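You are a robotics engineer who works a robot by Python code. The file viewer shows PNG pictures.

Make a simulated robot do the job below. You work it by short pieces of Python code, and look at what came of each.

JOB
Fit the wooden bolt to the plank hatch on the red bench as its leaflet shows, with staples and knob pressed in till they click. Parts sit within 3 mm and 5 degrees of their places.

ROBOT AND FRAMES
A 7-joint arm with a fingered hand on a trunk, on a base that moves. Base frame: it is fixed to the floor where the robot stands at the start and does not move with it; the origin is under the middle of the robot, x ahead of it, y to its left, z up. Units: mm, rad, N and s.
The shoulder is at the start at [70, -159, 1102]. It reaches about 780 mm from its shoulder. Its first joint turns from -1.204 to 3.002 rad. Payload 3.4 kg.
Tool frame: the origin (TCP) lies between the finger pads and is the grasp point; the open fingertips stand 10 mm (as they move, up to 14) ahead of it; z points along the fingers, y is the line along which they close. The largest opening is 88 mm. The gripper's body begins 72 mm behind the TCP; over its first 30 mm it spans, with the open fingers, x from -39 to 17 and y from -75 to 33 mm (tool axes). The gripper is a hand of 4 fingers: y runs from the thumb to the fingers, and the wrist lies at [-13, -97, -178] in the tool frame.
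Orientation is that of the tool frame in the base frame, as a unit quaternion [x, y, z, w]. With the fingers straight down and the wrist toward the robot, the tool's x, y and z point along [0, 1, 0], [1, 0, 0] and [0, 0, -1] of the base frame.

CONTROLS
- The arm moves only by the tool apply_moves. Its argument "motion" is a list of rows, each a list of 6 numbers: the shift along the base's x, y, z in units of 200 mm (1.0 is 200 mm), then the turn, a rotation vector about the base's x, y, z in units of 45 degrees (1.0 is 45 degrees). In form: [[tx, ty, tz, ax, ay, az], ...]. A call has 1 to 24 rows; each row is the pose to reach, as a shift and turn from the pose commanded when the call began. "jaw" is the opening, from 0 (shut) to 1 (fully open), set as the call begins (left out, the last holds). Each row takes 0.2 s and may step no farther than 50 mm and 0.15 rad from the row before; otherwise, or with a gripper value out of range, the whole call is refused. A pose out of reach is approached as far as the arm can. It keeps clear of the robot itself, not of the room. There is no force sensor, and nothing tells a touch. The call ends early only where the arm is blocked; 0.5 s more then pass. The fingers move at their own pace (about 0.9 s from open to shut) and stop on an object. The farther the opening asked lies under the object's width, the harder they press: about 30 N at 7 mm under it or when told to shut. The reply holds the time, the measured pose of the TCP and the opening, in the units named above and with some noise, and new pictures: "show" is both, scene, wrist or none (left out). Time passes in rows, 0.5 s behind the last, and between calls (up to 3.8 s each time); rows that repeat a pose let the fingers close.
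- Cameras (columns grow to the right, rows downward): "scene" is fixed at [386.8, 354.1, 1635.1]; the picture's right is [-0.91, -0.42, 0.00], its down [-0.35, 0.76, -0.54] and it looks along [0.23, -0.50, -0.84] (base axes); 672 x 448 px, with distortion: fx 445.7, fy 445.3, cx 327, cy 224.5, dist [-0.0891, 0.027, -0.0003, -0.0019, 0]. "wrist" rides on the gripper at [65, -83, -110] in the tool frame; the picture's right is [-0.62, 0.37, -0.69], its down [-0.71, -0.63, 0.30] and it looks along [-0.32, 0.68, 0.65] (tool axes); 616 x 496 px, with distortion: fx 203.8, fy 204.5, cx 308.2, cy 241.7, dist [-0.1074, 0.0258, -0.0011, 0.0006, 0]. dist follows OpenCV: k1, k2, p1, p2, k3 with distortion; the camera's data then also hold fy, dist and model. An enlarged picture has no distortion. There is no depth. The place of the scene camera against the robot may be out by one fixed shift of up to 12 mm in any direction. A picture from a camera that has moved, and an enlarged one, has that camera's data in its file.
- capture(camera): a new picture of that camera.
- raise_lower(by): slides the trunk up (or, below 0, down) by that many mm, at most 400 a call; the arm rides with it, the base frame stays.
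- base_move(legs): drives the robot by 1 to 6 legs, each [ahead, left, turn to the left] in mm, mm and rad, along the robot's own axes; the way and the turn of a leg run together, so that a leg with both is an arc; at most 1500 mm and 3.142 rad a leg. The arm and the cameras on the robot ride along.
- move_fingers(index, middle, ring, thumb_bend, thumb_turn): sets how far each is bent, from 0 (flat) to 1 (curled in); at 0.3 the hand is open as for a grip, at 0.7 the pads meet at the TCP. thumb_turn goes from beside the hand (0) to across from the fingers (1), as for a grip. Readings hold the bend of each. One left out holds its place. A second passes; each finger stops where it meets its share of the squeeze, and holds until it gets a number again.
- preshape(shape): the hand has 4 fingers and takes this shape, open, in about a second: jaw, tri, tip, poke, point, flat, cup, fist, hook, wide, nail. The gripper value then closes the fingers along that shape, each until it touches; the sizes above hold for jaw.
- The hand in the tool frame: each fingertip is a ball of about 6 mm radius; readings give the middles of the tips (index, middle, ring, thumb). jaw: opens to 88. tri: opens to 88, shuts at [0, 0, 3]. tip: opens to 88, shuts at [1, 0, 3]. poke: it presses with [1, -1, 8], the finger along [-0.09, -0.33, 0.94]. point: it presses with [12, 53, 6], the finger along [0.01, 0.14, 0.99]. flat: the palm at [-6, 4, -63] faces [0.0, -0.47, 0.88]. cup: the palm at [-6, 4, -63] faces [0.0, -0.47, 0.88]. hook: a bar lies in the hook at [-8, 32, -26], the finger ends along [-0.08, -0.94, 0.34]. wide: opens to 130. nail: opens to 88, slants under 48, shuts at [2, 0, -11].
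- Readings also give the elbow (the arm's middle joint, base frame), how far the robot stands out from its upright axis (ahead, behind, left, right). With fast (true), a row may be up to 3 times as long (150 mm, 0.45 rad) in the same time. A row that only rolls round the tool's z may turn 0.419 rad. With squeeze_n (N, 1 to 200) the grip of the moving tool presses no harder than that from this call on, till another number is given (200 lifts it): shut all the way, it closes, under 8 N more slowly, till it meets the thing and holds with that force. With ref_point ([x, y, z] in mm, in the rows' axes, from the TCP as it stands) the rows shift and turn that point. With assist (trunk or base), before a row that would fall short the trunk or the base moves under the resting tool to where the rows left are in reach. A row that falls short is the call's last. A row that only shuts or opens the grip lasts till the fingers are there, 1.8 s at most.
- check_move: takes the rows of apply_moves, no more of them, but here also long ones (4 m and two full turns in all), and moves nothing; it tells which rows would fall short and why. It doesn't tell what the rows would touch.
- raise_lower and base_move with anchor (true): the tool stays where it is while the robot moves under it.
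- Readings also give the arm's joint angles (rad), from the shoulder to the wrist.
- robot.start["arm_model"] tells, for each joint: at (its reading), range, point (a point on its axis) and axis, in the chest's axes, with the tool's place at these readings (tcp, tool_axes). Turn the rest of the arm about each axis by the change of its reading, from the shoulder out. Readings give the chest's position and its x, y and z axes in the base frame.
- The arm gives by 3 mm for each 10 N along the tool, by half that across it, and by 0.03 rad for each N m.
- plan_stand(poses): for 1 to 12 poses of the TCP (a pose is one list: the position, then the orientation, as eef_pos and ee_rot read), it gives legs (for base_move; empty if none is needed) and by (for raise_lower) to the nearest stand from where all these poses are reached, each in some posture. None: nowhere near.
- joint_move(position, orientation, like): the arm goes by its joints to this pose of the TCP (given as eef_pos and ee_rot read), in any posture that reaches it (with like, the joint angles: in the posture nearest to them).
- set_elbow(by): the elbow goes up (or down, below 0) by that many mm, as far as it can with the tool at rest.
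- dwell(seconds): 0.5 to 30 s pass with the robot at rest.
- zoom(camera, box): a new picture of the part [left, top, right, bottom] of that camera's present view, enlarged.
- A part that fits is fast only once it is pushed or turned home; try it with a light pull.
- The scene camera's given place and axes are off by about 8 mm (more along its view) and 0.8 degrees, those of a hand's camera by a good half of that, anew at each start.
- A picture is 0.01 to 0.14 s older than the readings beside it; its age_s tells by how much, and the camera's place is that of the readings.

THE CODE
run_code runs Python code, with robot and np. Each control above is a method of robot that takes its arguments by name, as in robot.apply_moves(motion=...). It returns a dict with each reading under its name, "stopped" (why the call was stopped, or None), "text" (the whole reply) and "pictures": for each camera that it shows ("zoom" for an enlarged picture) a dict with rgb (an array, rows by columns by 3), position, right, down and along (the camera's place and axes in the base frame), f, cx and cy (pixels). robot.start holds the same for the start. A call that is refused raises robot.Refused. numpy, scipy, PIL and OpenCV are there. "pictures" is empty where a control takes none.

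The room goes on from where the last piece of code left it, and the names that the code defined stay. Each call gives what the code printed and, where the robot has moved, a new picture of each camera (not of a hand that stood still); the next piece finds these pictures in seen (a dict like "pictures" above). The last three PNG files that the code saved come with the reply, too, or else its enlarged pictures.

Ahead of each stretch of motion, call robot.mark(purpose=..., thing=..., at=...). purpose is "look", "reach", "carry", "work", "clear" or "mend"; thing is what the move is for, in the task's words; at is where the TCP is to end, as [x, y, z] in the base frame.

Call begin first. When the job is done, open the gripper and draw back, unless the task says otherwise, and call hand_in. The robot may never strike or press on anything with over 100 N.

Request:
begin()

```text
The code runs in /workdir/runs/start0.
time_s: 0.0
eef_pos: [399.1, -377.2, 1115.1]
ee_rot: [0.707, 0.707, 0.0, -0.001]
opening: 87.9
shape: jaw
bend: [0.3, 0.3, 0.3, 0.3, 0.97]
fingertips: [[4.8, 49.1, 1.5], [-8.7, 49.8, 2.5], [-22.0, 49.5, 0.7], [0.0, -49.6, 1.1]]
joint angles: [2.96, -0.079, -0.908, 1.904, 0.881, -0.916, -1.318]
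elbow: [138.4, -157.5, 1373.8]
trunk travel left (down, up): [-725.0, 115.0]
robot x, y, heading: [3.7, 1.5, -0.002]
stands out: [463.0, 225.0, 222.0, 438.0]
chest position: [1.7, -0.8, 1102.4]
chest axes: [[1.0, 0.0, -0.0001], [0.0, 1.0, 0.0012], [0.0001, -0.0012, 1.0]]
at 0 s; pictures: scene, wrist
```

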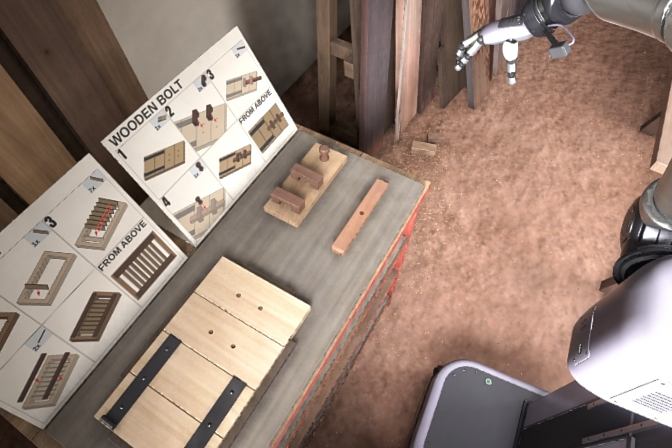

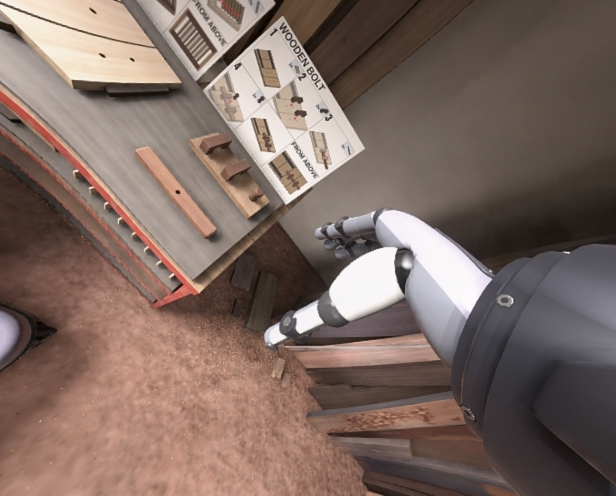

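```python
import numpy as np, cv2
from PIL import Image
print(robot.start.keys())
print(robot.start['arm_model'])
for k,v in robot.start['pictures'].items():
    print(k,{a:b for a,b in v.items() if a!='rgb'})
def Z(cam,box,name):
    r=robot.zoom(camera=cam,box=box)
    p=r['pictures']['zoom']
    Image.fromarray(p['rgb']).save(name+'.png')
    print(name,p['rgb'].shape,{a:b for a,b in p.items() if a!='rgb'})
    return p
z1=Z('scene',[95,20,305,250],'leaf')
z2=Z('scene',[250,130,410,270],'parts')
z3=Z('scene',[90,250,320,448],'hatch')
```

```text
dict_keys(['stopped', 'text', 'time_s', 'eef_pos', 'ee_rot', 'opening', 'shape', 'bend', 'fingertips', 'joint angles', 'elbow', 'trunk travel left (down, up)', 'robot x, y, heading', 'stands out', 'chest position', 'chest axes', 'pictures', 'arm_model'])
{'at': [2.9599, -0.07854, -0.90705, 1.90346, 0.88157, -0.91543, -1.31825], 'range': [[-1.15192, 2.96706], [-0.40143, 2.56563], [-2.56563, 2.56563], [0.03491, 2.51327], [-2.86234, 2.86234], [-2.00713, 2.00713], [-3.00197, 3.00197]], 'point': [[69.9, -90.8, 0.4], [69.9, -157.5, 0.5], [85.0, -150.8, 82.7], [137.8, -157.7, 273.3], [197.5, -234.7, 265.0], [301.7, -387.4, 192.1], [334.8, -387.5, 148.1]], 'axis': [[0.0, -1.0, 0.0012], [0.9836, -0.0002, -0.1805], [0.1799, 0.0796, 0.9805], [0.7661, 0.6139, -0.1904], [0.5245, -0.7683, -0.3669], [-0.7739, -0.2505, -0.5816], [0.601, -0.0012, -0.7992]], 'slides': [False, False, False, False, False, False, False], 'tcp': [398.4, -375.1, 14.1], 'tool_axes': [[0.0002, 1.0, -0.0014], [1.0, -0.0002, -0.001], [-0.001, -0.0014, -1.0]]}
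scene {'position': array([ 386.8,  354.1, 1635.1]), 'right': array([-0.9094, -0.4159,  0.    ]), 'down': array([-0.3487,  0.7626, -0.5448]), 'along': array([ 0.2266, -0.4955, -0.8386]), 'f': 445.7, 'cx': 327.0, 'cy': 224.5, 'fy': 445.3, 'dist': array([-0.0891,  0.027 , -0.0003, -0.0019,  0.    ]), 'model': 'radial', 'age_s': 0.028}
wrist {'position': array([ 316.8, -313.4, 1224.6]), 'right': array([ 0.369 , -0.6204,  0.6921]), 'down': array([-0.6303, -0.7142, -0.3042]), 'along': array([ 0.683 , -0.324 , -0.6547]), 'f': 203.8, 'cx': 308.2, 'cy': 241.7, 'fy': 204.5, 'dist': array([-0.1074,  0.0258, -0.0011,  0.0006,  0.    ]), 'model': 'radial', 'age_s': 0.034}
leaf (448, 672, 3) {'position': array([ 386.8,  354.1, 1635.1]), 'right': array([-0.9094, -0.4159,  0.    ]), 'down': array([-0.3487,  0.7626, -0.5448]), 'along': array([ 0.2266, -0.4955, -0.8386]), 'f': 837.2, 'cx': 582.4, 'cy': 398.9, 'age_s': 0.028}
parts (448, 672, 3) {'position': array([ 386.8,  354.1, 1635.1]), 'right': array([-0.9094, -0.4159,  0.    ]), 'down': array([-0.3487,  0.7626, -0.5448]), 'along': array([ 0.2266, -0.4955, -0.8386]), 'f': 1415.4, 'cx': 325.8, 'cy': 302.6, 'age_s': 0.028}
hatch (448, 672, 3) {'position': array([ 386.8,  354.1, 1635.1]), 'right': array([-0.9094, -0.4159,  0.    ]), 'down': array([-0.3487,  0.7626, -0.5448]), 'along': array([ 0.2266, -0.4955, -0.8386]), 'f': 960.9, 'cx': 609.1, 'cy': -55.1, 'age_s': 0.028}
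at 0 s; pictures: leaf.png, parts.png, hatch.png
```

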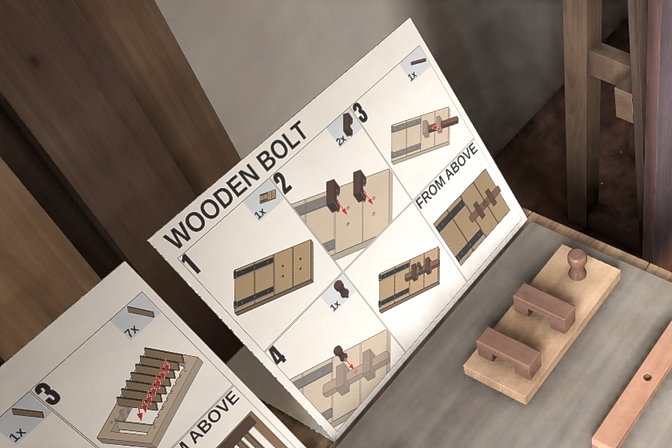

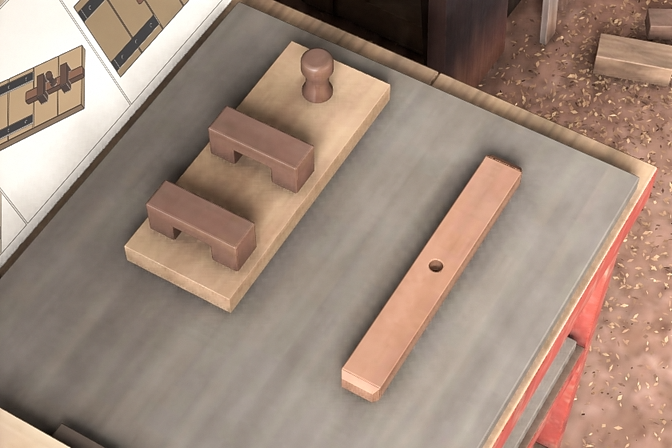

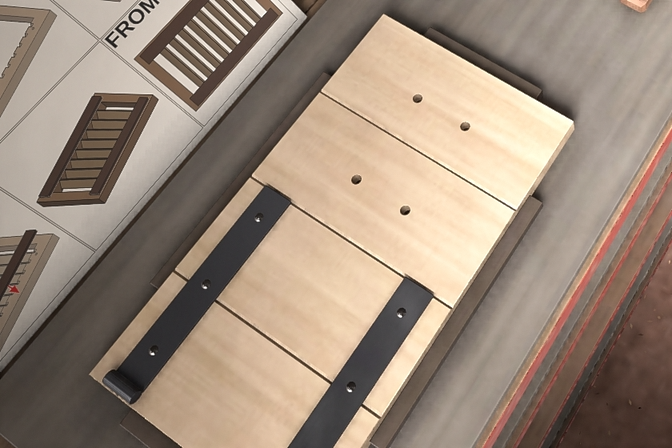

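```python
l1=Z('scene',[160,85,250,160],'leaf2')
l2=Z('scene',[205,45,295,160],'leaf3')
l3=Z('scene',[165,140,275,240],'leaf4')
```

```text
leaf2 (448, 672, 3) {'position': array([ 386.8,  354.1, 1635.1]), 'right': array([-0.9094, -0.4159,  0.    ]), 'down': array([-0.3487,  0.7626, -0.5448]), 'along': array([ 0.2266, -0.4955, -0.8386]), 'f': 2578.5, 'cx': 1051.2, 'cy': 822.7, 'age_s': 0.028}
leaf3 (448, 672, 3) {'position': array([ 386.8,  354.1, 1635.1]), 'right': array([-0.9094, -0.4159,  0.    ]), 'down': array([-0.3487,  0.7626, -0.5448]), 'along': array([ 0.2266, -0.4955, -0.8386]), 'f': 1686.2, 'cx': 631.4, 'cy': 692.6, 'age_s': 0.028}
leaf4 (448, 672, 3) {'position': array([ 386.8,  354.1, 1635.1]), 'right': array([-0.9094, -0.4159,  0.    ]), 'down': array([-0.3487,  0.7626, -0.5448]), 'along': array([ 0.2266, -0.4955, -0.8386]), 'f': 1970.5, 'cx': 813.4, 'cy': 378.6, 'age_s': 0.028}
at 0 s; pictures: leaf2.png, leaf3.png, leaf4.png
```

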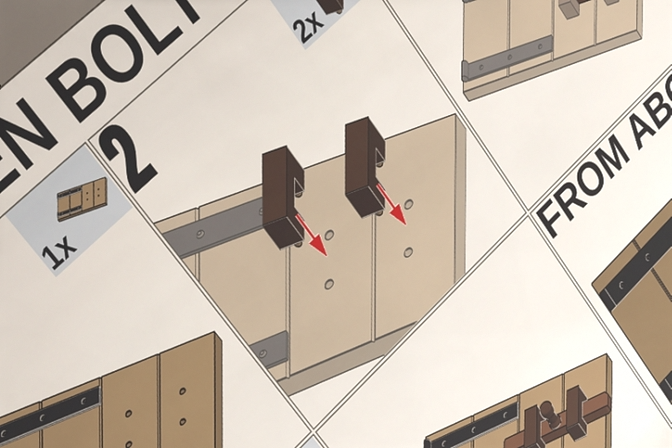

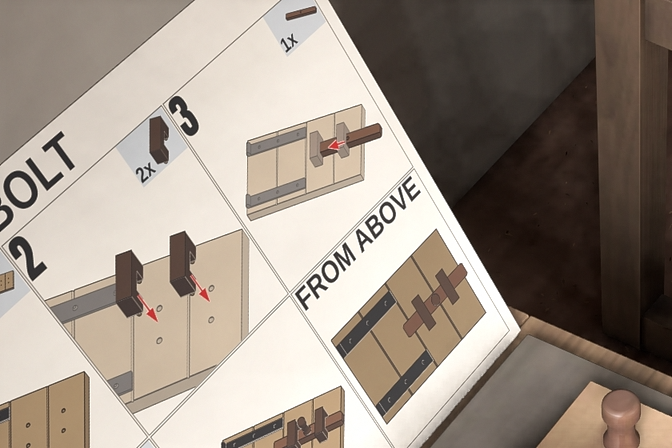

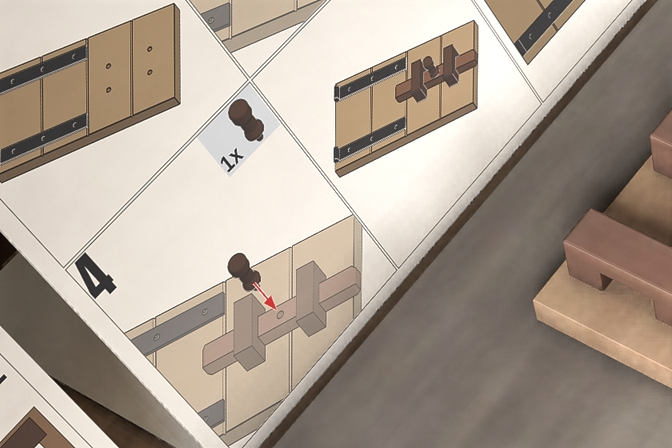

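```python
l4=Z('scene',[230,95,300,160],'leaf5')
l5=Z('scene',[215,60,280,110],'leaf6')
w1=Z('wrist',[120,110,290,260],'wparts')
```

```text
leaf5 (448, 672, 3) {'position': array([ 386.8,  354.1, 1635.1]), 'right': array([-0.9094, -0.4159,  0.    ]), 'down': array([-0.3487,  0.7626, -0.5448]), 'along': array([ 0.2266, -0.4955, -0.8386]), 'f': 3012.2, 'cx': 757.9, 'cy': 885.1, 'age_s': 0.028}
leaf6 (448, 672, 3) {'position': array([ 386.8,  354.1, 1635.1]), 'right': array([-0.9094, -0.4159,  0.    ]), 'down': array([-0.3487,  0.7626, -0.5448]), 'along': array([ 0.2266, -0.4955, -0.8386]), 'f': 3843.6, 'cx': 1029.7, 'cy': 1442.4, 'age_s': 0.028}
wparts (500, 616, 3) {'position': array([ 316.8, -313.4, 1224.6]), 'right': array([ 0.369 , -0.6204,  0.6921]), 'down': array([-0.6303, -0.7142, -0.3042]), 'along': array([ 0.683 , -0.324 , -0.6547]), 'f': 613.0, 'cx': 651.9, 'cy': 439.8, 'age_s': 0.034}
at 0 s; pictures: leaf5.png, leaf6.png, wparts.png
```

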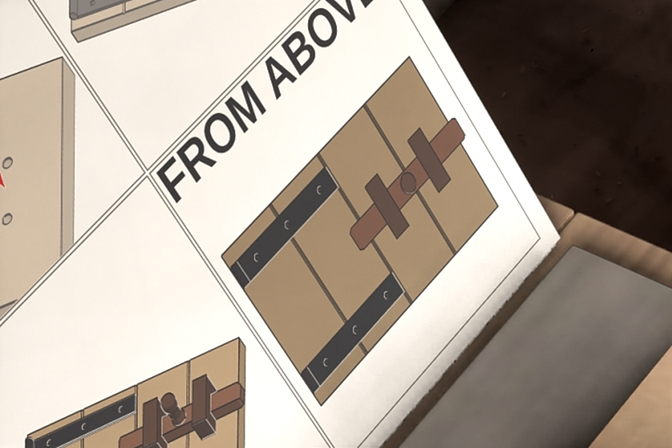

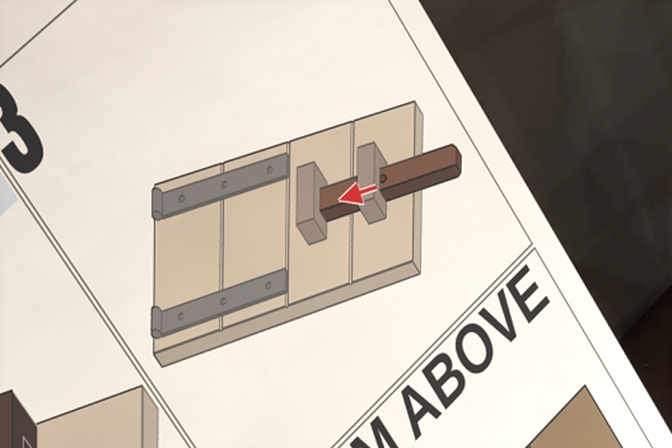

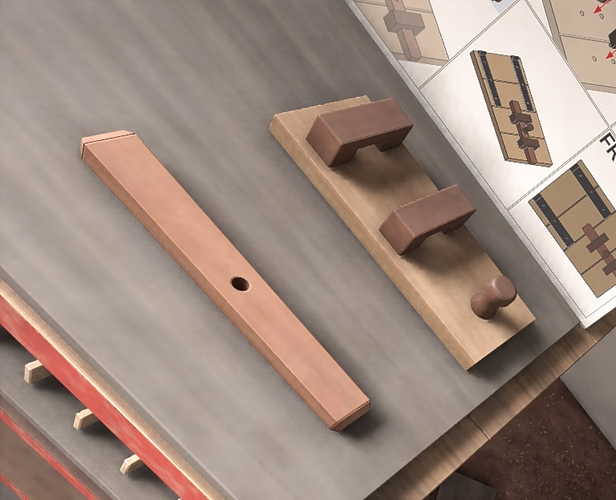

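```python
s_st=Z('scene',[255,135,365,235],'s_st')
s_ho=Z('scene',[180,275,292,365],'s_ho')
w_ho=Z('wrist',[40,0,200,110],'w_ho')
```

```text
s_st (448, 672, 3) {'position': array([ 386.8,  354.1, 1635.1]), 'right': array([-0.9094, -0.4159,  0.    ]), 'down': array([-0.3487,  0.7626, -0.5448]), 'along': array([ 0.2266, -0.4955, -0.8386]), 'f': 1986.1, 'cx': 411.8, 'cy': 400.9, 'age_s': 0.028}
s_ho (448, 672, 3) {'position': array([ 386.8,  354.1, 1635.1]), 'right': array([-0.9094, -0.4159,  0.    ]), 'down': array([-0.3487,  0.7626, -0.5448]), 'along': array([ 0.2266, -0.4955, -0.8386]), 'f': 2159.0, 'cx': 782.4, 'cy': -245.3, 'age_s': 0.028}
w_ho (500, 616, 3) {'position': array([ 316.8, -313.4, 1224.6]), 'right': array([ 0.369 , -0.6204,  0.6921]), 'down': array([-0.6303, -0.7142, -0.3042]), 'along': array([ 0.683 , -0.324 , -0.6547]), 'f': 685.5, 'cx': 1007.0, 'cy': 941.0, 'age_s': 0.034}
at 0 s; pictures: s_st.png, s_ho.png, w_ho.png
```

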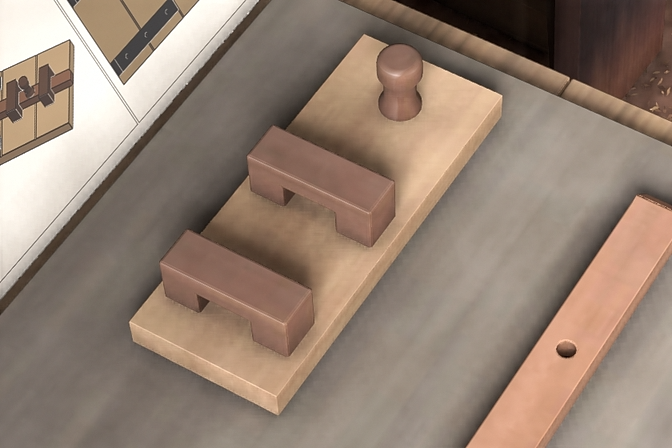

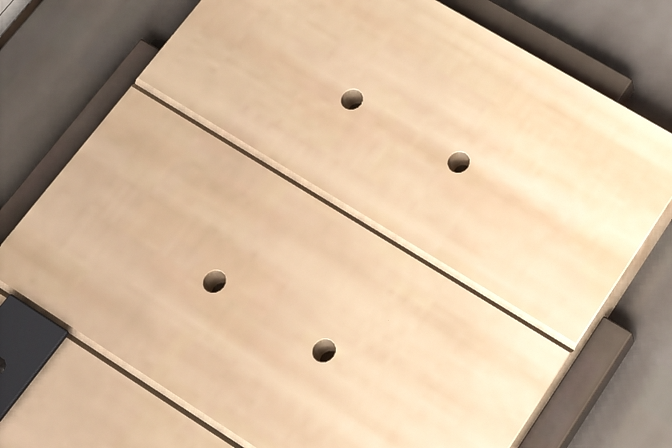

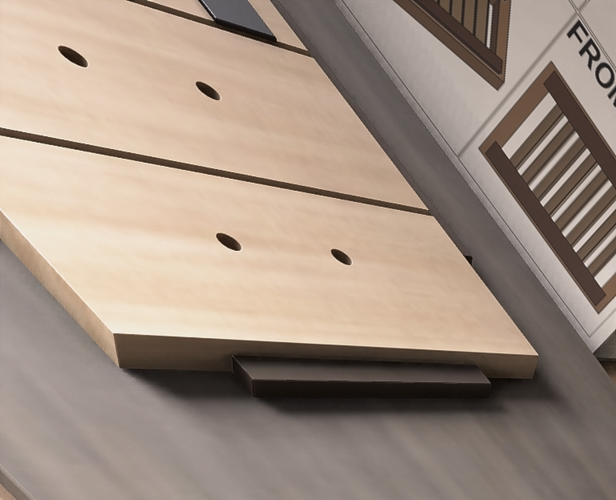

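```python
def ray(p,uv):
    u,v=uv
    fy=p.get('fy',p['f'])
    if 'dist' in p and p.get('dist') is not None:
        K=np.array([[p['f'],0,p['cx']],[0,fy,p['cy']],[0,0,1]])
        x,y=cv2.undistortPointsIter(np.array([[[u,v]]],float),K,np.array(p['dist']),None,None,(3,100,1e-9))[0,0]
    else:
        x,y=(u-p['cx'])/p['f'],(v-p['cy'])/fy
    d=np.array(p['right'])*x+np.array(p['down'])*y+np.array(p['along'])
    return np.array(p['position'],float),d/np.linalg.norm(d)
def tri(*obs):
    A=np.zeros((3,3));b=np.zeros(3);rs=[]
    for p,uv in obs:
        o,d=ray(p,uv);M=np.eye(3)-np.outer(d,d);A+=M;b+=M@o;rs.append((o,M))
    X=np.linalg.solve(A,b)
    return X,[round(float(np.linalg.norm(M@(X-o))),2) for o,M in rs]
def onz(p,uv,z):
    o,d=ray(p,uv);return o+d*(z-o[2])/d[2]
def proj(p,X):
    X=np.atleast_2d(X)-p['position']
    R=np.array([p['right'],p['down'],p['along']])
    c=X@R.T
    fy=p.get('fy',p['f'])
    K=np.array([[p['f'],0,p['cx']],[0,fy,p['cy']],[0,0,1]])
    d=np.array(p['dist']) if 'dist' in p else np.zeros(5)
    return cv2.projectPoints(c.reshape(-1,1,3),np.zeros(3),np.zeros(3),K,d)[0].reshape(-1,2)
np.set_printoptions(precision=2,suppress=True,linewidth=160)
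pairs={'hA_far':((s_ho,(351.5,99)),(w_ho,(341,257))),
'hA_near':((s_ho,(458.5,162)),(w_ho,(229,241.5))),
'hB_far':((s_ho,(214,281)),(w_ho,(207.5,91))),
'hB_near':((s_ho,(324,350.5)),(w_ho,(72.5,56.5))),
'hatch_c_near':((z3,(574,122)),(w_ho,(114,334))),
'hatch_c_far':((z3,(385,14)),(w_ho,(537,355))),
'bolthole':((s_st,(566,349)),(w1,(240,284))),
'tray1':((s_st,(502,96)),(w1,(470,358))),
'tray2':((s_st,(365,35)),(w1,(535,318))),
'tray3':((s_st,(277,397)),(w1,(276,114))),
'knob':((s_st,(400,64)),(w1,(502,291))),
}
for k,v in pairs.items(): print(k,*tri(*v))
```

```text
hA_far [704.73  92.39 805.52] [1.98, 1.98]
hA_near [651.03  98.14 805.23] [2.22, 2.22]
hB_far [713.86 182.51 805.84] [1.79, 1.79]
hB_near [660.04 188.31 805.32] [1.85, 1.85]
hatch_c_near [562.68  52.11 803.43] [2.75, 2.75]
hatch_c_far [779.23  28.55 807.05] [2.24, 2.24]
bolthole [ 556.02 -201.39  801.19] [2.37, 2.37]
tray1 [ 647.98 -335.64  811.08] [0.57, 0.57]
tray2 [ 738.08 -349.15  807.96] [1.61, 1.61]
tray3 [ 676.35 -113.02  803.94] [2.89, 2.89]
knob [ 699.11 -312.15  838.13] [1.53, 1.53]
at 0 s; pictures: none, as the robot has not moved
```

```python
s_a=Z('scene',[262,160,340,220],'s_a')
s_k=Z('scene',[290,135,360,185],'s_k')
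s_b=Z('scene',[310,172,410,262],'s_b')
```

```text
s_a (448, 672, 3) {'position': array([ 386.8,  354.1, 1635.1]), 'right': array([-0.91, -0.42,  0.  ]), 'down': array([-0.35,  0.76, -0.54]), 'along': array([ 0.23, -0.5 , -0.84]), 'f': 3313.0, 'cx': 529.7, 'cy': 481.4, 'age_s': 0.028}
s_k (448, 672, 3) {'position': array([ 386.8,  354.1, 1635.1]), 'right': array([-0.91, -0.42,  0.  ]), 'down': array([-0.35,  0.76, -0.54]), 'along': array([ 0.23, -0.5 , -0.84]), 'f': 3965.2, 'cx': 353.3, 'cy': 799.8, 'age_s': 0.028}
s_b (448, 672, 3) {'position': array([ 386.8,  354.1, 1635.1]), 'right': array([-0.91, -0.42,  0.  ]), 'down': array([-0.35,  0.76, -0.54]), 'along': array([ 0.23, -0.5 , -0.84]), 'f': 2205.4, 'cx': 171.4, 'cy': 261.3, 'age_s': 0.028}
at 0 s; pictures: s_a.png, s_k.png, s_b.png
```

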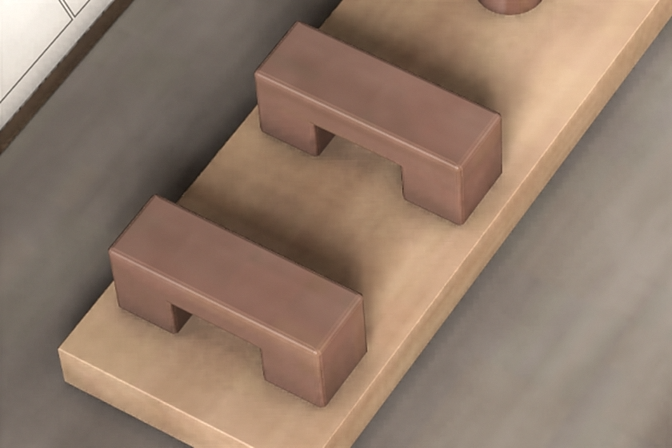

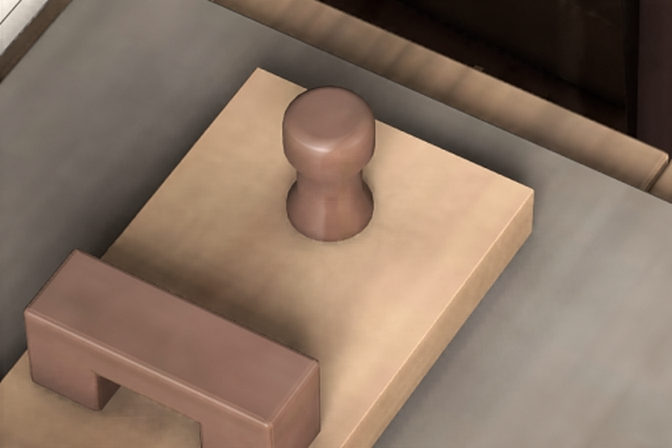

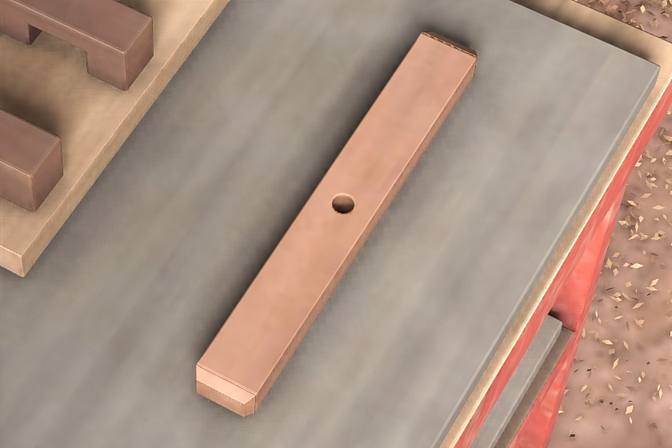

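```python
def vert_h(p,uv_top,uv_bot,zb):
    B=onz(p,uv_bot,zb);o,d=ray(p,uv_top)
    t=np.dot(B[:2]-o[:2],d[:2])/np.dot(d[:2],d[:2]);T=o+t*d
    return B,T,T[2]-zb
zt=805
print('st1',vert_h(s_a,(320,352),(323,407),zt),vert_h(s_a,(108,252),(118,305),zt))
print('st2',vert_h(s_a,(461,168),(461,225),zt),vert_h(s_a,(255,73),(261,129),zt))
for nm,pts in {'s1':[(108,251),(155,194),(364,294),(320,352)],'s2':[(255,72),(298,20),(502,113),(461,168)]}.items():
    P=np.array([onz(s_a,q,zt+30) for q in pts]);print(nm,P,P.mean(0),[np.linalg.norm(P[i]-P[(i+1)%4]) for i in range(4)],np.degrees(np.arctan2(*(P[0]+P[1]-P[2]-P[3])[[1,0]])))
print('gap',onz(s_a,(175,333),zt),onz(s_a,(265,378),zt),vert_h(s_a,(172,303),(175,333),zt))
print('tray thick',vert_h(s_k,(533,189),(531,231),787))
P=np.array([onz(s_b,q,801) for q in [(196,365),(421,32),(477,57),(256,393)]]);print('bolt',P,P.mean(0),[np.linalg.norm(P[i]-P[(i+1)%4]) for i in range(4)],onz(s_b,(343,203),801))
print(vert_h(s_b,(256,393),(255,412),787))
print('knob',onz(s_k,(330,206),805),vert_h(s_k,(329,118),(330,206),805))
H=np.array([onz(z3,q,805) for q in [(385,14),(574,122),(90,376)]]);print(H,np.linalg.norm(H[0]-H[1]),np.linalg.norm(H[0]-H[2]))
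for q in [(351.5,99),(458.5,162),(214,281),(324,350.5)]: print(onz(s_ho,q,805))
sc=robot.start['pictures']['scene']
print('bench corner',onz(sc,(430,182),787),onz(sc,(275,446),787))
for z in (200,250,300): print('base',onz(sc,(440,365),z),onz(sc,(412,446),z))
# rectify leaflet
Wd=np.linalg.norm(H[0]-H[1]);L=np.linalg.norm(H[0]-H[2])
src=np.float32([(221,257),(409,56),(498,206),(322,405)]);k=2.5
dst=np.float32([(40,40),(40+k*L,40),(40+k*L,40+k*Wd),(40,40+k*Wd)])
M=cv2.getPerspectiveTransform(src,dst)
Image.fromarray(cv2.warpPerspective(l4['rgb'],M,(int(k*L+140),int(k*Wd+80)),flags=cv2.INTER_CUBIC)).save('rect.png')
```

```text
st1 (array([ 679.28, -134.78,  805.  ]), array([ 678.75, -135.09,  833.78]), np.float64(28.776888570698247)) (array([ 754.05, -142.59,  805.  ]), array([ 754.2 , -142.48,  832.26]), np.float64(27.257845941446817))
st2 (array([ 670.76, -214.87,  805.  ]), array([ 670.31, -215.09,  833.71]), np.float64(28.70934026740406)) (array([ 745.62, -223.17,  805.  ]), array([ 745.62, -223.18,  832.73]), np.float64(27.72841337133559))
s1 [[ 753.12 -141.12  835.  ]
 [ 750.48 -166.21  835.  ]
 [ 675.83 -158.81  835.  ]
 [ 678.31 -134.35  835.  ]] [ 714.44 -150.12  835.  ] [np.float64(25.23539605588094), np.float64(75.01868638797394), np.float64(24.586783463579717), np.float64(75.12281727857248)] -5.41687503336621
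s2 [[ 744.79 -221.9   835.  ]
 [ 742.16 -246.58  835.  ]
 [ 667.53 -239.09  835.  ]
 [ 669.86 -214.17  835.  ]] [ 706.08 -230.44  835.  ] [np.float64(24.815718029628762), np.float64(75.01203823132042), np.float64(25.027290334516753), np.float64(75.3318488360252)] -5.807990003765232
gap [ 733.02 -140.51  805.  ] [ 700.15 -137.    805.  ] (array([ 733.02, -140.51,  805.  ]), array([ 732.62, -140.79,  820.53]), np.float64(15.528050888250732))
tray thick (array([ 649.85, -341.3 ,  787.  ]), array([ 649.95, -341.26,  804.52]), np.float64(17.51902214481686))
bolt [[ 579.89  -94.    801.  ]
 [ 557.4  -309.23  801.  ]
 [ 527.44 -306.06  801.  ]
 [ 550.43  -92.01  801.  ]] [ 553.79 -200.32  801.  ] [np.float64(216.3980830625526), np.float64(30.12591160091508), np.float64(215.28137182706666), np.float64(29.528777452338595)] [ 553.84 -200.5   801.  ]
(array([549.77, -90.52, 787.  ]), array([549.87, -90.48, 803.85]), np.float64(16.84762644793352))
knob [ 698.4  -311.78  805.  ] (array([ 698.4 , -311.78,  805.  ]), array([ 698.48, -311.74,  840.32]), np.float64(35.3205189767192))
[[777.95  29.1  805.  ]
 [559.67  53.75 805.  ]
 [817.12 408.76 805.  ]] 219.66457915067775 381.67277459949065
[702.96  93.2  805.  ]
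[648.91  99.05 805.  ]
[712.39 183.1  805.  ]
[658.3  188.95 805.  ]
bench corner [ 439.08 -363.74  787.  ] [506.3  309.93 787.  ]
base [ 217.33 -153.39  200.  ] [219.93 112.65 200.  ]
base [ 223.23 -135.71  250.  ] [225.75 121.06 250.  ]
base [ 229.14 -118.03  300.  ] [231.56 129.47 300.  ]
at 0 s; pictures: rect.png
```

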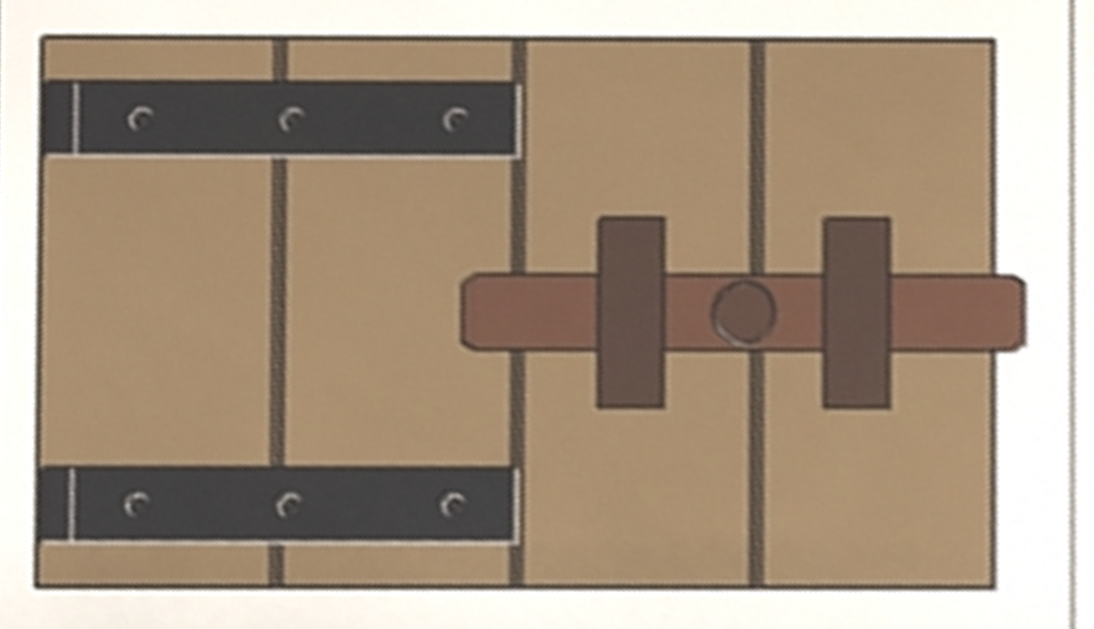

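```python
from scipy.spatial.transform import Rotation as Rot
from scipy.optimize import least_squares
def Ryaw(deg):
    a=np.radians(deg);y=np.array([np.cos(a),np.sin(a),0]);z=np.array([0,0,-1.]);return Rot.from_matrix(np.c_[np.cross(y,z),y,z])
def pose(p,deg): return list(map(float,p))+list(map(float,Ryaw(deg).as_quat()))
PS={'s1':((714,-150,822),84),'s2':((706,-230,822),84),'B':((685,186,815),84),'Bup':((685,186,880),84),'A':((676,96,815),84),
'bolt':((545,-285,797),-6),'b0':((650,-130,816),-6),'b1':((672,55,816),-6),'k':((698,-312,833),40),'k1':((681,141,845),40)}
r=robot.plan_stand(poses=[pose(*v) for v in PS.values()]);print(r['text'])
AM=robot.start['arm_model']
def fk(q):
    R=np.eye(3);t=np.zeros(3);pts=[]
    for i in range(7):
        a=np.array(AM['axis'][i]);a=a/np.linalg.norm(a);p=np.array(AM['point'][i])
        pts.append(R@p+t)
        Ri=Rot.from_rotvec(a*(q[i]-AM['at'][i])).as_matrix()
        t=R@(p-Ri@p)+t;R=R@Ri
    return R@np.array(AM['tcp'])+t,R@np.array(AM['tool_axes']).T,pts
rng=np.array(AM['range'])
def ik(p,R,base,q0):
    bx,by,bh,cz=base
    Rb=Rot.from_euler('z',bh).as_matrix()
    pl=Rb.T@(np.array(p)-[bx,by,cz]);Rl=Rb.T@R.as_matrix()
    def f(q):
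        a,b,_=fk(q)
        return np.r_[a-pl,200*Rot.from_matrix(b@Rl.T).as_rotvec(),0.5*(q-rng.mean(1))/(rng[:,1]-rng[:,0])*2]
    s=least_squares(f,np.clip(q0,rng[:,0]+1e-3,rng[:,1]-1e-3),bounds=(rng[:,0],rng[:,1]))
    return s.x,np.linalg.norm(s.fun[:6]),Rb@fk(s.x)[2][3]+[bx,by,cz]
for base in [(180,-15,-0.1,1102),(180,-15,-0.1,1050)]:
    print(base);q=np.array(AM['at'])
    for k,(p,d) in PS.items():
        q,e,el=ik(p,Ryaw(d),base,q);print(k,q,round(e,1),el)
zz=Z('wrist',[0,90,230,340],'front')
zz2=Z('scene',[260,180,560,448],'front2')
```

```text
legs: [[225.0, 75.0, 0.0]]
by: -100.0
(180, -15, -0.1, 1102)
s1 [ 1.73  0.58  0.93  1.24 -0.51 -0.88 -1.44] 0.0 [ 465.45 -336.62 1123.75]
s2 [ 1.74  0.7   0.87  1.17 -0.45 -1.   -1.61] 0.0 [ 444.44 -363.74 1123.43]
B [ 1.62 -0.23  1.    0.92 -0.63 -0.64 -0.86] 0.0 [ 508.28 -117.74 1100.96]
Bup [ 1.77 -0.19  1.06  1.01 -0.63 -0.7  -0.77] 0.0 [ 507.6  -128.16 1141.73]
A [ 1.69  0.09  1.01  1.29 -0.74 -0.56 -0.85] 0.0 [ 512.87 -207.57 1121.06]
bolt [ 2.43  0.68 -0.14  2.36 -0.01  0.62 -0.68] 0.0 [ 377.19 -372.62 1246.97]
b0 [ 1.98  0.57  0.72  2.08  0.77  0.91 -1.25] 0.0 [ 453.17 -336.4  1180.32]
b1 [ 1.71  0.07  1.08  1.67  0.97  1.17 -1.28] 0.0 [ 512.84 -200.63 1129.15]
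k [ 1.99  0.98  0.65  1.5  -0.68 -0.52 -0.9 ] 0.0 [ 376.22 -416.06 1151.7 ]
k1 [ 1.78 -0.02  1.08  1.48 -1.88 -0.63  0.98] 0.0 [ 511.48 -176.34 1146.6 ]
(180, -15, -0.1, 1050)
s1 [ 1.84  0.61  0.94  1.3  -0.52 -0.94 -1.36] 0.0 [ 456.78 -343.1  1098.49]
s2 [ 1.86  0.73  0.88  1.23 -0.48 -1.06 -1.53] 0.0 [ 434.49 -370.05 1096.91]
B [ 1.74 -0.2   1.05  1.   -0.64 -0.69 -0.78] 0.0 [ 508.31 -126.64 1082.  ]
Bup [ 1.87 -0.17  1.1   1.03 -0.6  -0.78 -0.74] 0.0 [ 502.53 -131.62 1118.49]
A [ 1.8   0.12  1.05  1.35 -0.73 -0.62 -0.79] 0.0 [ 508.07 -215.32 1100.43]
bolt [ 2.66  0.54 -0.24  2.44  0.01  0.49 -0.58] 0.0 [ 352.69 -339.8  1247.85]
b0 [ 2.11  0.63  0.78  2.13  0.94  0.94 -1.38] 0.0 [ 433.22 -347.53 1154.31]
b1 [ 1.83  0.1   1.13  1.73  1.09  1.2  -1.33] 0.0 [ 506.65 -207.57 1111.93]
k [ 2.34  0.95  0.38  1.85  1.57  0.3  -3.  ] 55.6 [ 352.46 -412.8  1151.27]
k1 [ 1.78  0.05  1.25  1.51  1.31  0.79 -2.28] 0.0 [ 510.16 -194.17 1099.92]
front (500, 616, 3) {'position': array([ 316.8, -313.4, 1224.6]), 'right': array([ 0.37, -0.62,  0.69]), 'down': array([-0.63, -0.71, -0.3 ]), 'along': array([ 0.68, -0.32, -0.65]), 'f': 365.8, 'cx': 636.3, 'cy': 303.8, 'age_s': 0.034}
front2 (448, 672, 3) {'position': array([ 386.8,  354.1, 1635.1]), 'right': array([-0.91, -0.42,  0.  ]), 'down': array([-0.35,  0.76, -0.54]), 'along': array([ 0.23, -0.5 , -0.84]), 'f': 713.3, 'cx': 194.9, 'cy': 73.0, 'age_s': 0.028}
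at 0 s; pictures: scene, wrist, front.png, front2.png
```

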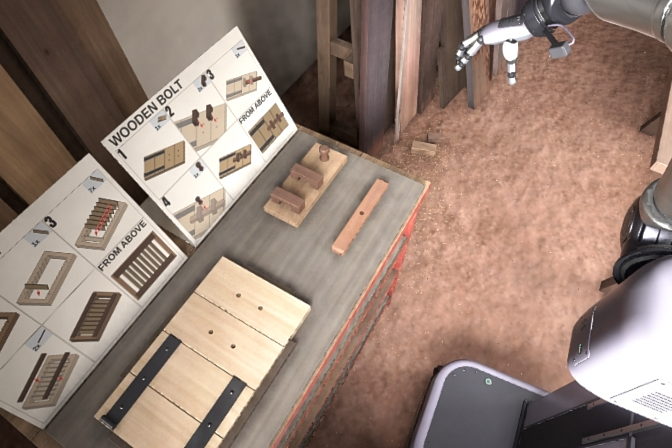

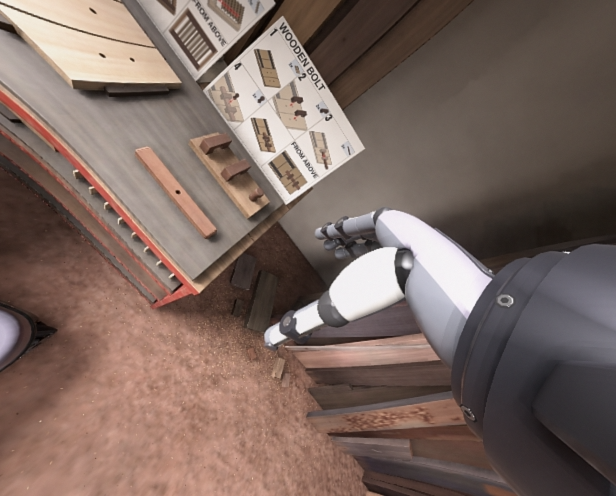

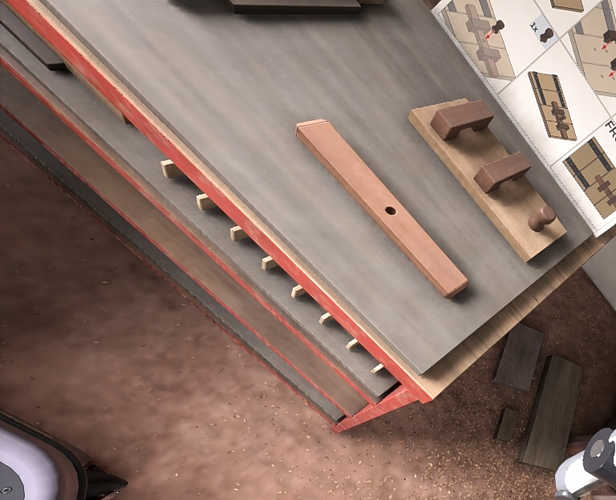

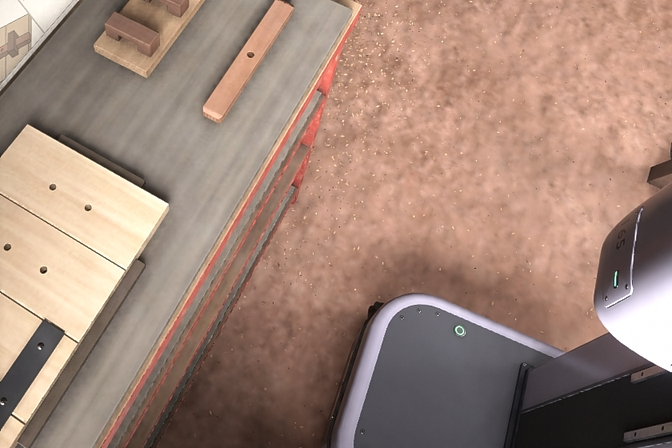

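```python
print('foot',tri((zz2,(296,203)),(zz,(335,431))),onz(zz2,(296,203),0))
print('corner',tri((zz2,(361,5)),(zz,(430,400))))
for q in [(398,142),(362,150),(440,108),(472,108),(325,128)]: print('lumber',onz(sc,q,0))
w0=robot.start['pictures']['wrist']
print('leaflet corners',tri((sc,(238,27)),(w0,(366,149))),tri((sc,(101,141)),(w0,(283,16))),tri((sc,(297,129)),(w0,(286,205))))
print('base front',onz(zz2,(372,305),100),onz(zz2,(330,440),200))
for base in [(190,30,-0.1,1102),(190,30,-0.1,1040)]:
    print(base);q=np.array(AM['at'])
    for k,(p,d) in PS.items():
        q,e,el=ik(p,Ryaw(d),base,q);print(k,q,round(e,1),el)
```

```text
foot (array([ 454.25, -367.56,   11.  ]), [8.51, 8.51]) [ 446.34 -370.21    0.  ]
corner (array([ 440.8 , -378.59,  769.14]), [1.16, 1.16])
lumber [  710.14 -1208.22     0.  ]
lumber [  853.85 -1082.12     0.  ]
lumber [  587.58 -1540.26     0.  ]
lumber [  429.81 -1616.21    -0.  ]
lumber [ 1082.74 -1143.64     0.  ]
leaflet corners (array([ 964.78, -414.64, 1036.35]), [2.91, 2.91]) (array([1013.58,    4.25, 1035.61]), [1.92, 1.92]) (array([ 819.1 , -398.07,  775.99]), [0.14, 0.14])
base front [ 216.63 -175.93  100.  ] [226.41 120.79 200.  ]
(190, 30, -0.1, 1102)
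s1 [ 1.74  0.67  0.9   1.25 -0.49 -0.93 -1.53] 0.0 [ 459.13 -313.02 1125.48]
s2 [ 1.75  0.76  0.84  1.13 -0.42 -1.07 -1.71] 0.0 [ 441.87 -332.18 1123.08]
B [ 1.67 -0.05  1.02  1.17 -0.73 -0.57 -0.81] 0.0 [ 524.5  -123.24 1115.06]
Bup [ 1.81 -0.01  1.07  1.25 -0.71 -0.65 -0.73] 0.0 [ 520.07 -132.69 1154.74]
A [ 1.72  0.24  1.    1.44 -0.77 -0.54 -0.87] 0.0 [ 514.73 -204.21 1128.59]
bolt [ 2.5   0.68 -0.33  2.3  -0.28  0.53 -0.48] 0.0 [ 373.32 -330.64 1255.72]
b0 [ 2.09  0.65  0.56  2.13  0.7   0.8  -1.23] 0.0 [ 439.78 -311.49 1197.52]
b1 [ 1.77  0.2   1.02  1.83  0.92  1.14 -1.23] 0.0 [ 515.56 -193.52 1142.81]
k [ 1.98  1.05  0.66  1.42 -0.63 -0.61 -1.04] 0.0 [ 369.49 -381.94 1142.7 ]
k1 [ 1.75  0.17  1.12  1.65 -2.   -0.68  0.98] 0.0 [ 518.22 -182.52 1139.45]
(190, 30, -0.1, 1040)
s1 [ 1.88  0.71  0.91  1.31 -0.52 -1.01 -1.43] 0.0 [ 447.64 -319.93 1093.58]
s2 [ 1.9   0.8   0.84  1.2  -0.46 -1.15 -1.6 ] 0.0 [ 429.24 -339.07 1090.31]
B [ 1.8  -0.01  1.07  1.24 -0.71 -0.64 -0.74] 0.0 [ 520.39 -132.36 1091.02]
Bup [ 1.93  0.01  1.12  1.26 -0.66 -0.74 -0.7 ] 0.0 [ 511.65 -136.86 1125.94]
A [ 1.85  0.28  1.04  1.51 -0.75 -0.63 -0.8 ] 0.0 [ 506.37 -212.99 1102.32]
bolt [ 2.76  0.55 -0.43  2.39 -0.29  0.37 -0.39] 0.0 [ 337.98 -299.45 1247.12]
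b0 [ 2.25  0.74  0.62  2.19  0.94  0.85 -1.45] 0.0 [ 408.87 -327.33 1160.1 ]
b1 [ 1.91  0.24  1.08  1.89  1.08  1.17 -1.32] 0.0 [ 504.21 -202.53 1121.14]
k [ 2.51  0.9   0.13  1.88  1.57  0.16 -3.  ] 69.9 [ 348.63 -362.31 1166.14]
k1 [ 1.85  0.21  1.21  1.69  1.32  0.76 -2.26] 0.0 [ 510.38 -191.56 1108.62]
at 0 s; pictures: none, as the robot has not moved
```

```python
robot.mark(purpose='reach',thing='first staple',at=[545,-385,1115])
r=robot.base_move(legs=[[185,33,-0.1]]);print(r['text'])
print({a:b for a,b in r['pictures']['scene'].items() if a!='rgb'})
```

```text
time_s: 2.0
eef_pos: [548.9, -389.9, 1113.8]
ee_rot: [0.741, 0.671, 0.0, -0.001]
opening: 87.9
shape: jaw
bend: [0.3, 0.3, 0.3, 0.3, 0.97]
fingertips: [[4.8, 49.1, 1.5], [-8.7, 49.8, 2.5], [-22.0, 49.5, 0.7], [0.0, -49.6, 1.1]]
joint angles: [2.96, -0.079, -0.906, 1.904, 0.881, -0.916, -1.318]
elbow: [311.9, -150.0, 1373.7]
trunk travel left (down, up): [-725.0, 115.0]
robot x, y, heading: [186.7, 24.3, -0.102]
stands out: [464.0, 250.0, 245.0, 438.0]
chest position: [190.8, 23.8, 1102.5]
chest axes: [[0.9951, -0.0984, -0.0009], [0.0984, 0.9951, 0.0011], [0.0008, -0.0012, 1.0]]
{'position': array([ 386.8,  354.1, 1635.1]), 'right': array([-0.91, -0.42,  0.  ]), 'down': array([-0.35,  0.76, -0.54]), 'along': array([ 0.23, -0.5 , -0.84]), 'f': 445.7, 'cx': 327.0, 'cy': 224.5, 'fy': 445.3, 'dist': array([-0.09,  0.03, -0.  , -0.  ,  0.  ]), 'model': 'radial', 'age_s': 0.021}
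at 2 s; pictures: scene, wrist
```

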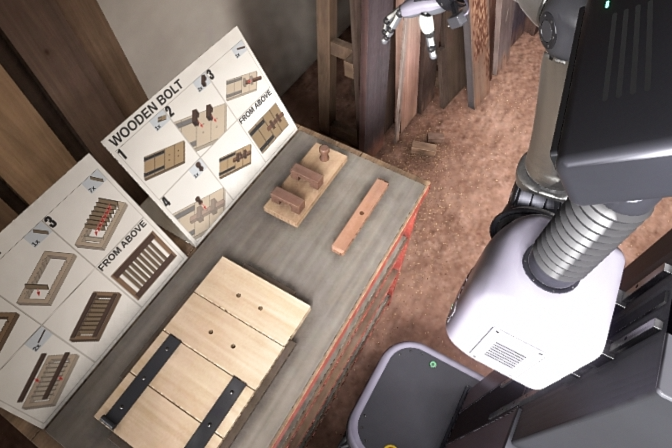

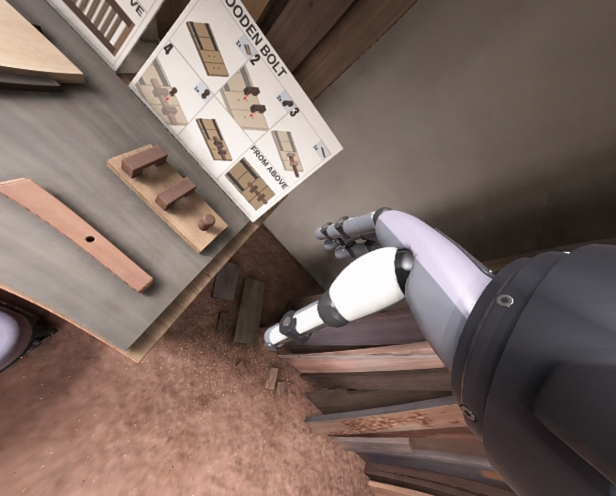

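```python
r=robot.capture(camera='wrist');print(r.keys());print(r['text'])
for i in range(4):
    r=robot.capture(camera='wrist');p=r['pictures']['wrist'];print(r.get('eef_pos'),r.get('ee_rot'),p['position'],repr(p['along'].tolist()))
w2=Z('wrist',[70,130,240,300],'w2')
```

```text
dict_keys(['stopped', 'text', 'taken', 'pictures'])
taken
None None [ 474.4 -318.  1224.9] [0.6477, -0.3899, -0.6545]
None None [ 474.4 -318.  1224.9] [0.6477, -0.3899, -0.6545]
None None [ 474.4 -318.  1224.9] [0.6477, -0.3899, -0.6545]
None None [ 474.4 -318.  1224.9] [0.6477, -0.3899, -0.6545]
w2 (500, 616, 3) {'position': array([ 474.4, -318. , 1224.9]), 'right': array([ 0.31, -0.65,  0.69]), 'down': array([-0.7 , -0.65, -0.3 ]), 'along': array([ 0.65, -0.39, -0.65]), 'f': 534.6, 'cx': 751.1, 'cy': 327.4, 'age_s': 0.027}
at 2 s; pictures: w2.png
```

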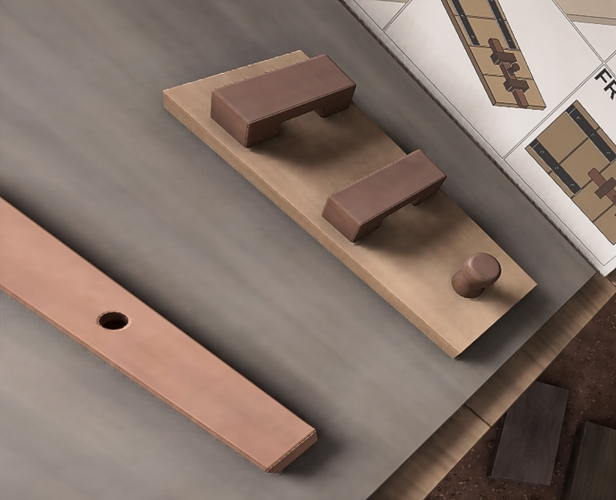

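```python
CMD={'p':np.array([549.5,-390.0,1114.3]),'R':Rot.from_quat([0.741,0.671,0,-0.001])}
LOG=[]
def rows_to(wps,step=35.,rstep=0.12,ease=True,nmin=1,hold=0):
    # wps: list of (p,R); piecewise-linear path with smoothed corners, sampled evenly
    P=[CMD['p']]+[np.array(w[0],float) for w in wps]
    V=[np.zeros(3)]+[((w[1] if w[1] is not None else CMD['R'])*CMD['R'].inv()).as_rotvec() for w in wps]
    c=[0]
    for i in range(1,len(P)): c.append(c[-1]+max(np.linalg.norm(P[i]-P[i-1])/step,np.linalg.norm(V[i]-V[i-1])/rstep,1e-6))
    n=max(nmin,int(np.ceil(c[-1]))+(1 if ease and c[-1]>2 else 0))
    if ease and n>3:
        w=np.ones(n);w[0]=0.55;w[-1]=0.45;s=np.cumsum(w)/w.sum()*c[-1]
    else: s=np.arange(1,n+1)/n*c[-1]
    P=np.array(P);V=np.array(V);out=[]
    for t in s:
        p=np.array([np.interp(t,c,P[:,k]) for k in range(3)]);v=np.array([np.interp(t,c,V[:,k]) for k in range(3)])
        out.append(list((p-CMD['p'])/200)+list(v/(np.pi/4)))
    out+= [out[-1]]*hold
    return [[float(x) for x in o] for o in out]
def brief(r):
    R=Rot.from_quat(r['ee_rot']);e=(R*CMD['R'].inv()).as_rotvec()
    print('t',r['time_s'],'stopped',r['stopped'],'pos',r['eef_pos'],'cmd',CMD['p'],'rot err deg',np.degrees(e),'open',r['opening'])
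    print(' q',r['joint angles'],'elbow',r['elbow'],'chest',r['chest position'],'tips',r['fingertips'])
def send(rows,**kw):
    r=robot.apply_moves(motion=rows,**kw)
    last=np.array(rows[-1]);CMD['p']=CMD['p']+last[:3]*200;CMD['R']=Rot.from_rotvec(last[3:]*np.pi/4)*CMD['R']
    LOG.append((CMD['p'].copy(),CMD['R'],r));brief(r)
    if r['stopped'] or 'short' in r['text']: print(r['text'])
    return r
def go(wps,step=35.,rstep=0.12,ease=True,nmin=1,hold=0,**kw):
    return send(rows_to(wps,step,rstep,ease,nmin,hold),**kw)
rows=rows_to([((712,-165,930),Ryaw(84.3))]);print(len(rows))
print(robot.check_move(motion=rows)['text'])
```

```text
15
every row is in reach
fingertips at the last pose, as now bent (base frame): [[711.0, -115.0, 929.0], [725.0, -115.0, 928.0], [739.0, -117.0, 931.0], [706.0, -214.0, 930.0]]
at 2 s; pictures: scene, wrist
```

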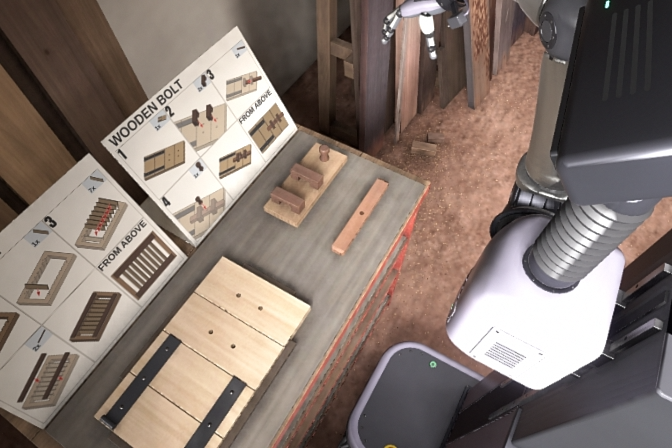

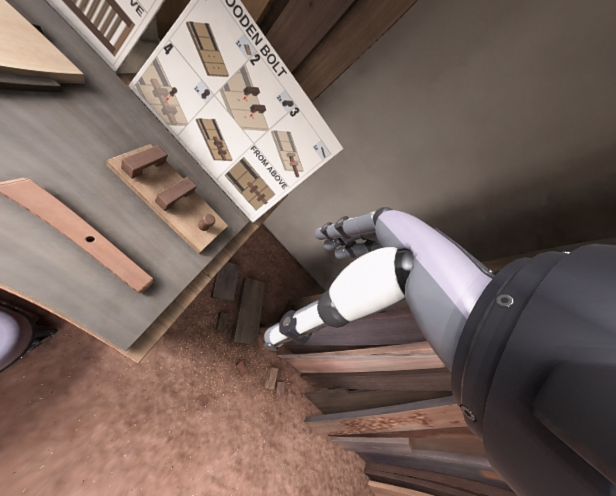

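```python
robot.mark(purpose='reach',thing='first staple',at=[710,-160,925])
r=go([((710,-160,925),Ryaw(84.3))],jaw=0.58,show='both')
w3=r['pictures']['wrist'];print(w3['position'])
```

```text
t 6.4 stopped None pos [709.5, -161.2, 925.3] cmd [ 710. -160.  925.] rot err deg [0.24 0.22 0.2 ] open 49.9
 q [2.236, -0.028, -0.272, 1.339, 0.934, -1.251, -2.201] elbow [481.4, -162.3, 1250.8] chest [191.0, 24.1, 1102.5] tips [[4.6, 30.6, 3.1], [-8.0, 30.9, 2.7], [-23.3, 31.5, 0.7], [0.0, -31.6, 2.6]]
[ 637.9 -239.1 1033.9]
at 6 s; pictures: scene, wrist
```

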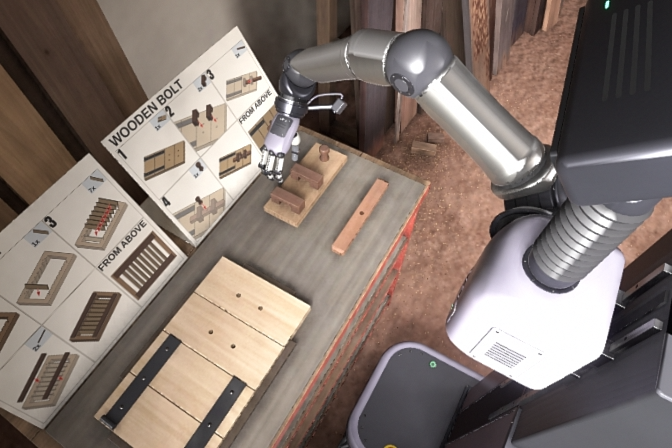

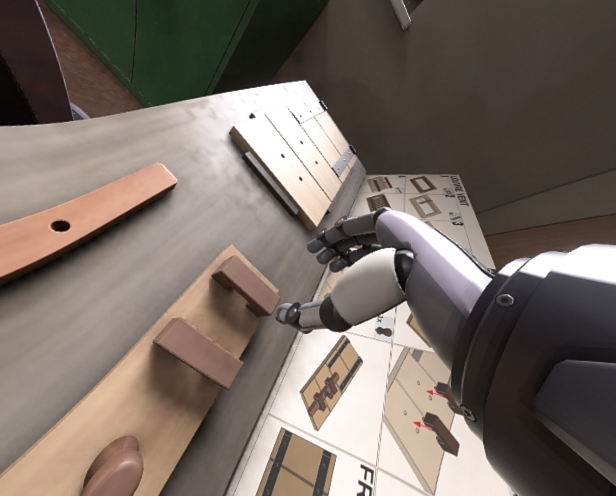

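```python
def Z(cam,box,name,save=True):
    r=robot.zoom(camera=cam,box=box)
    p=r['pictures']['zoom']
    if save: Image.fromarray(p['rgb']).save(name+'.png')
    return p
w3a=Z('wrist',[195,235,300,330],'w3a')
w3b=Z('wrist',[140,300,255,400],'w3b')
w3c=Z('wrist',[220,105,360,235],'w3c')
```

```text
at 6 s; pictures: w3a.png, w3b.png, w3c.png
```

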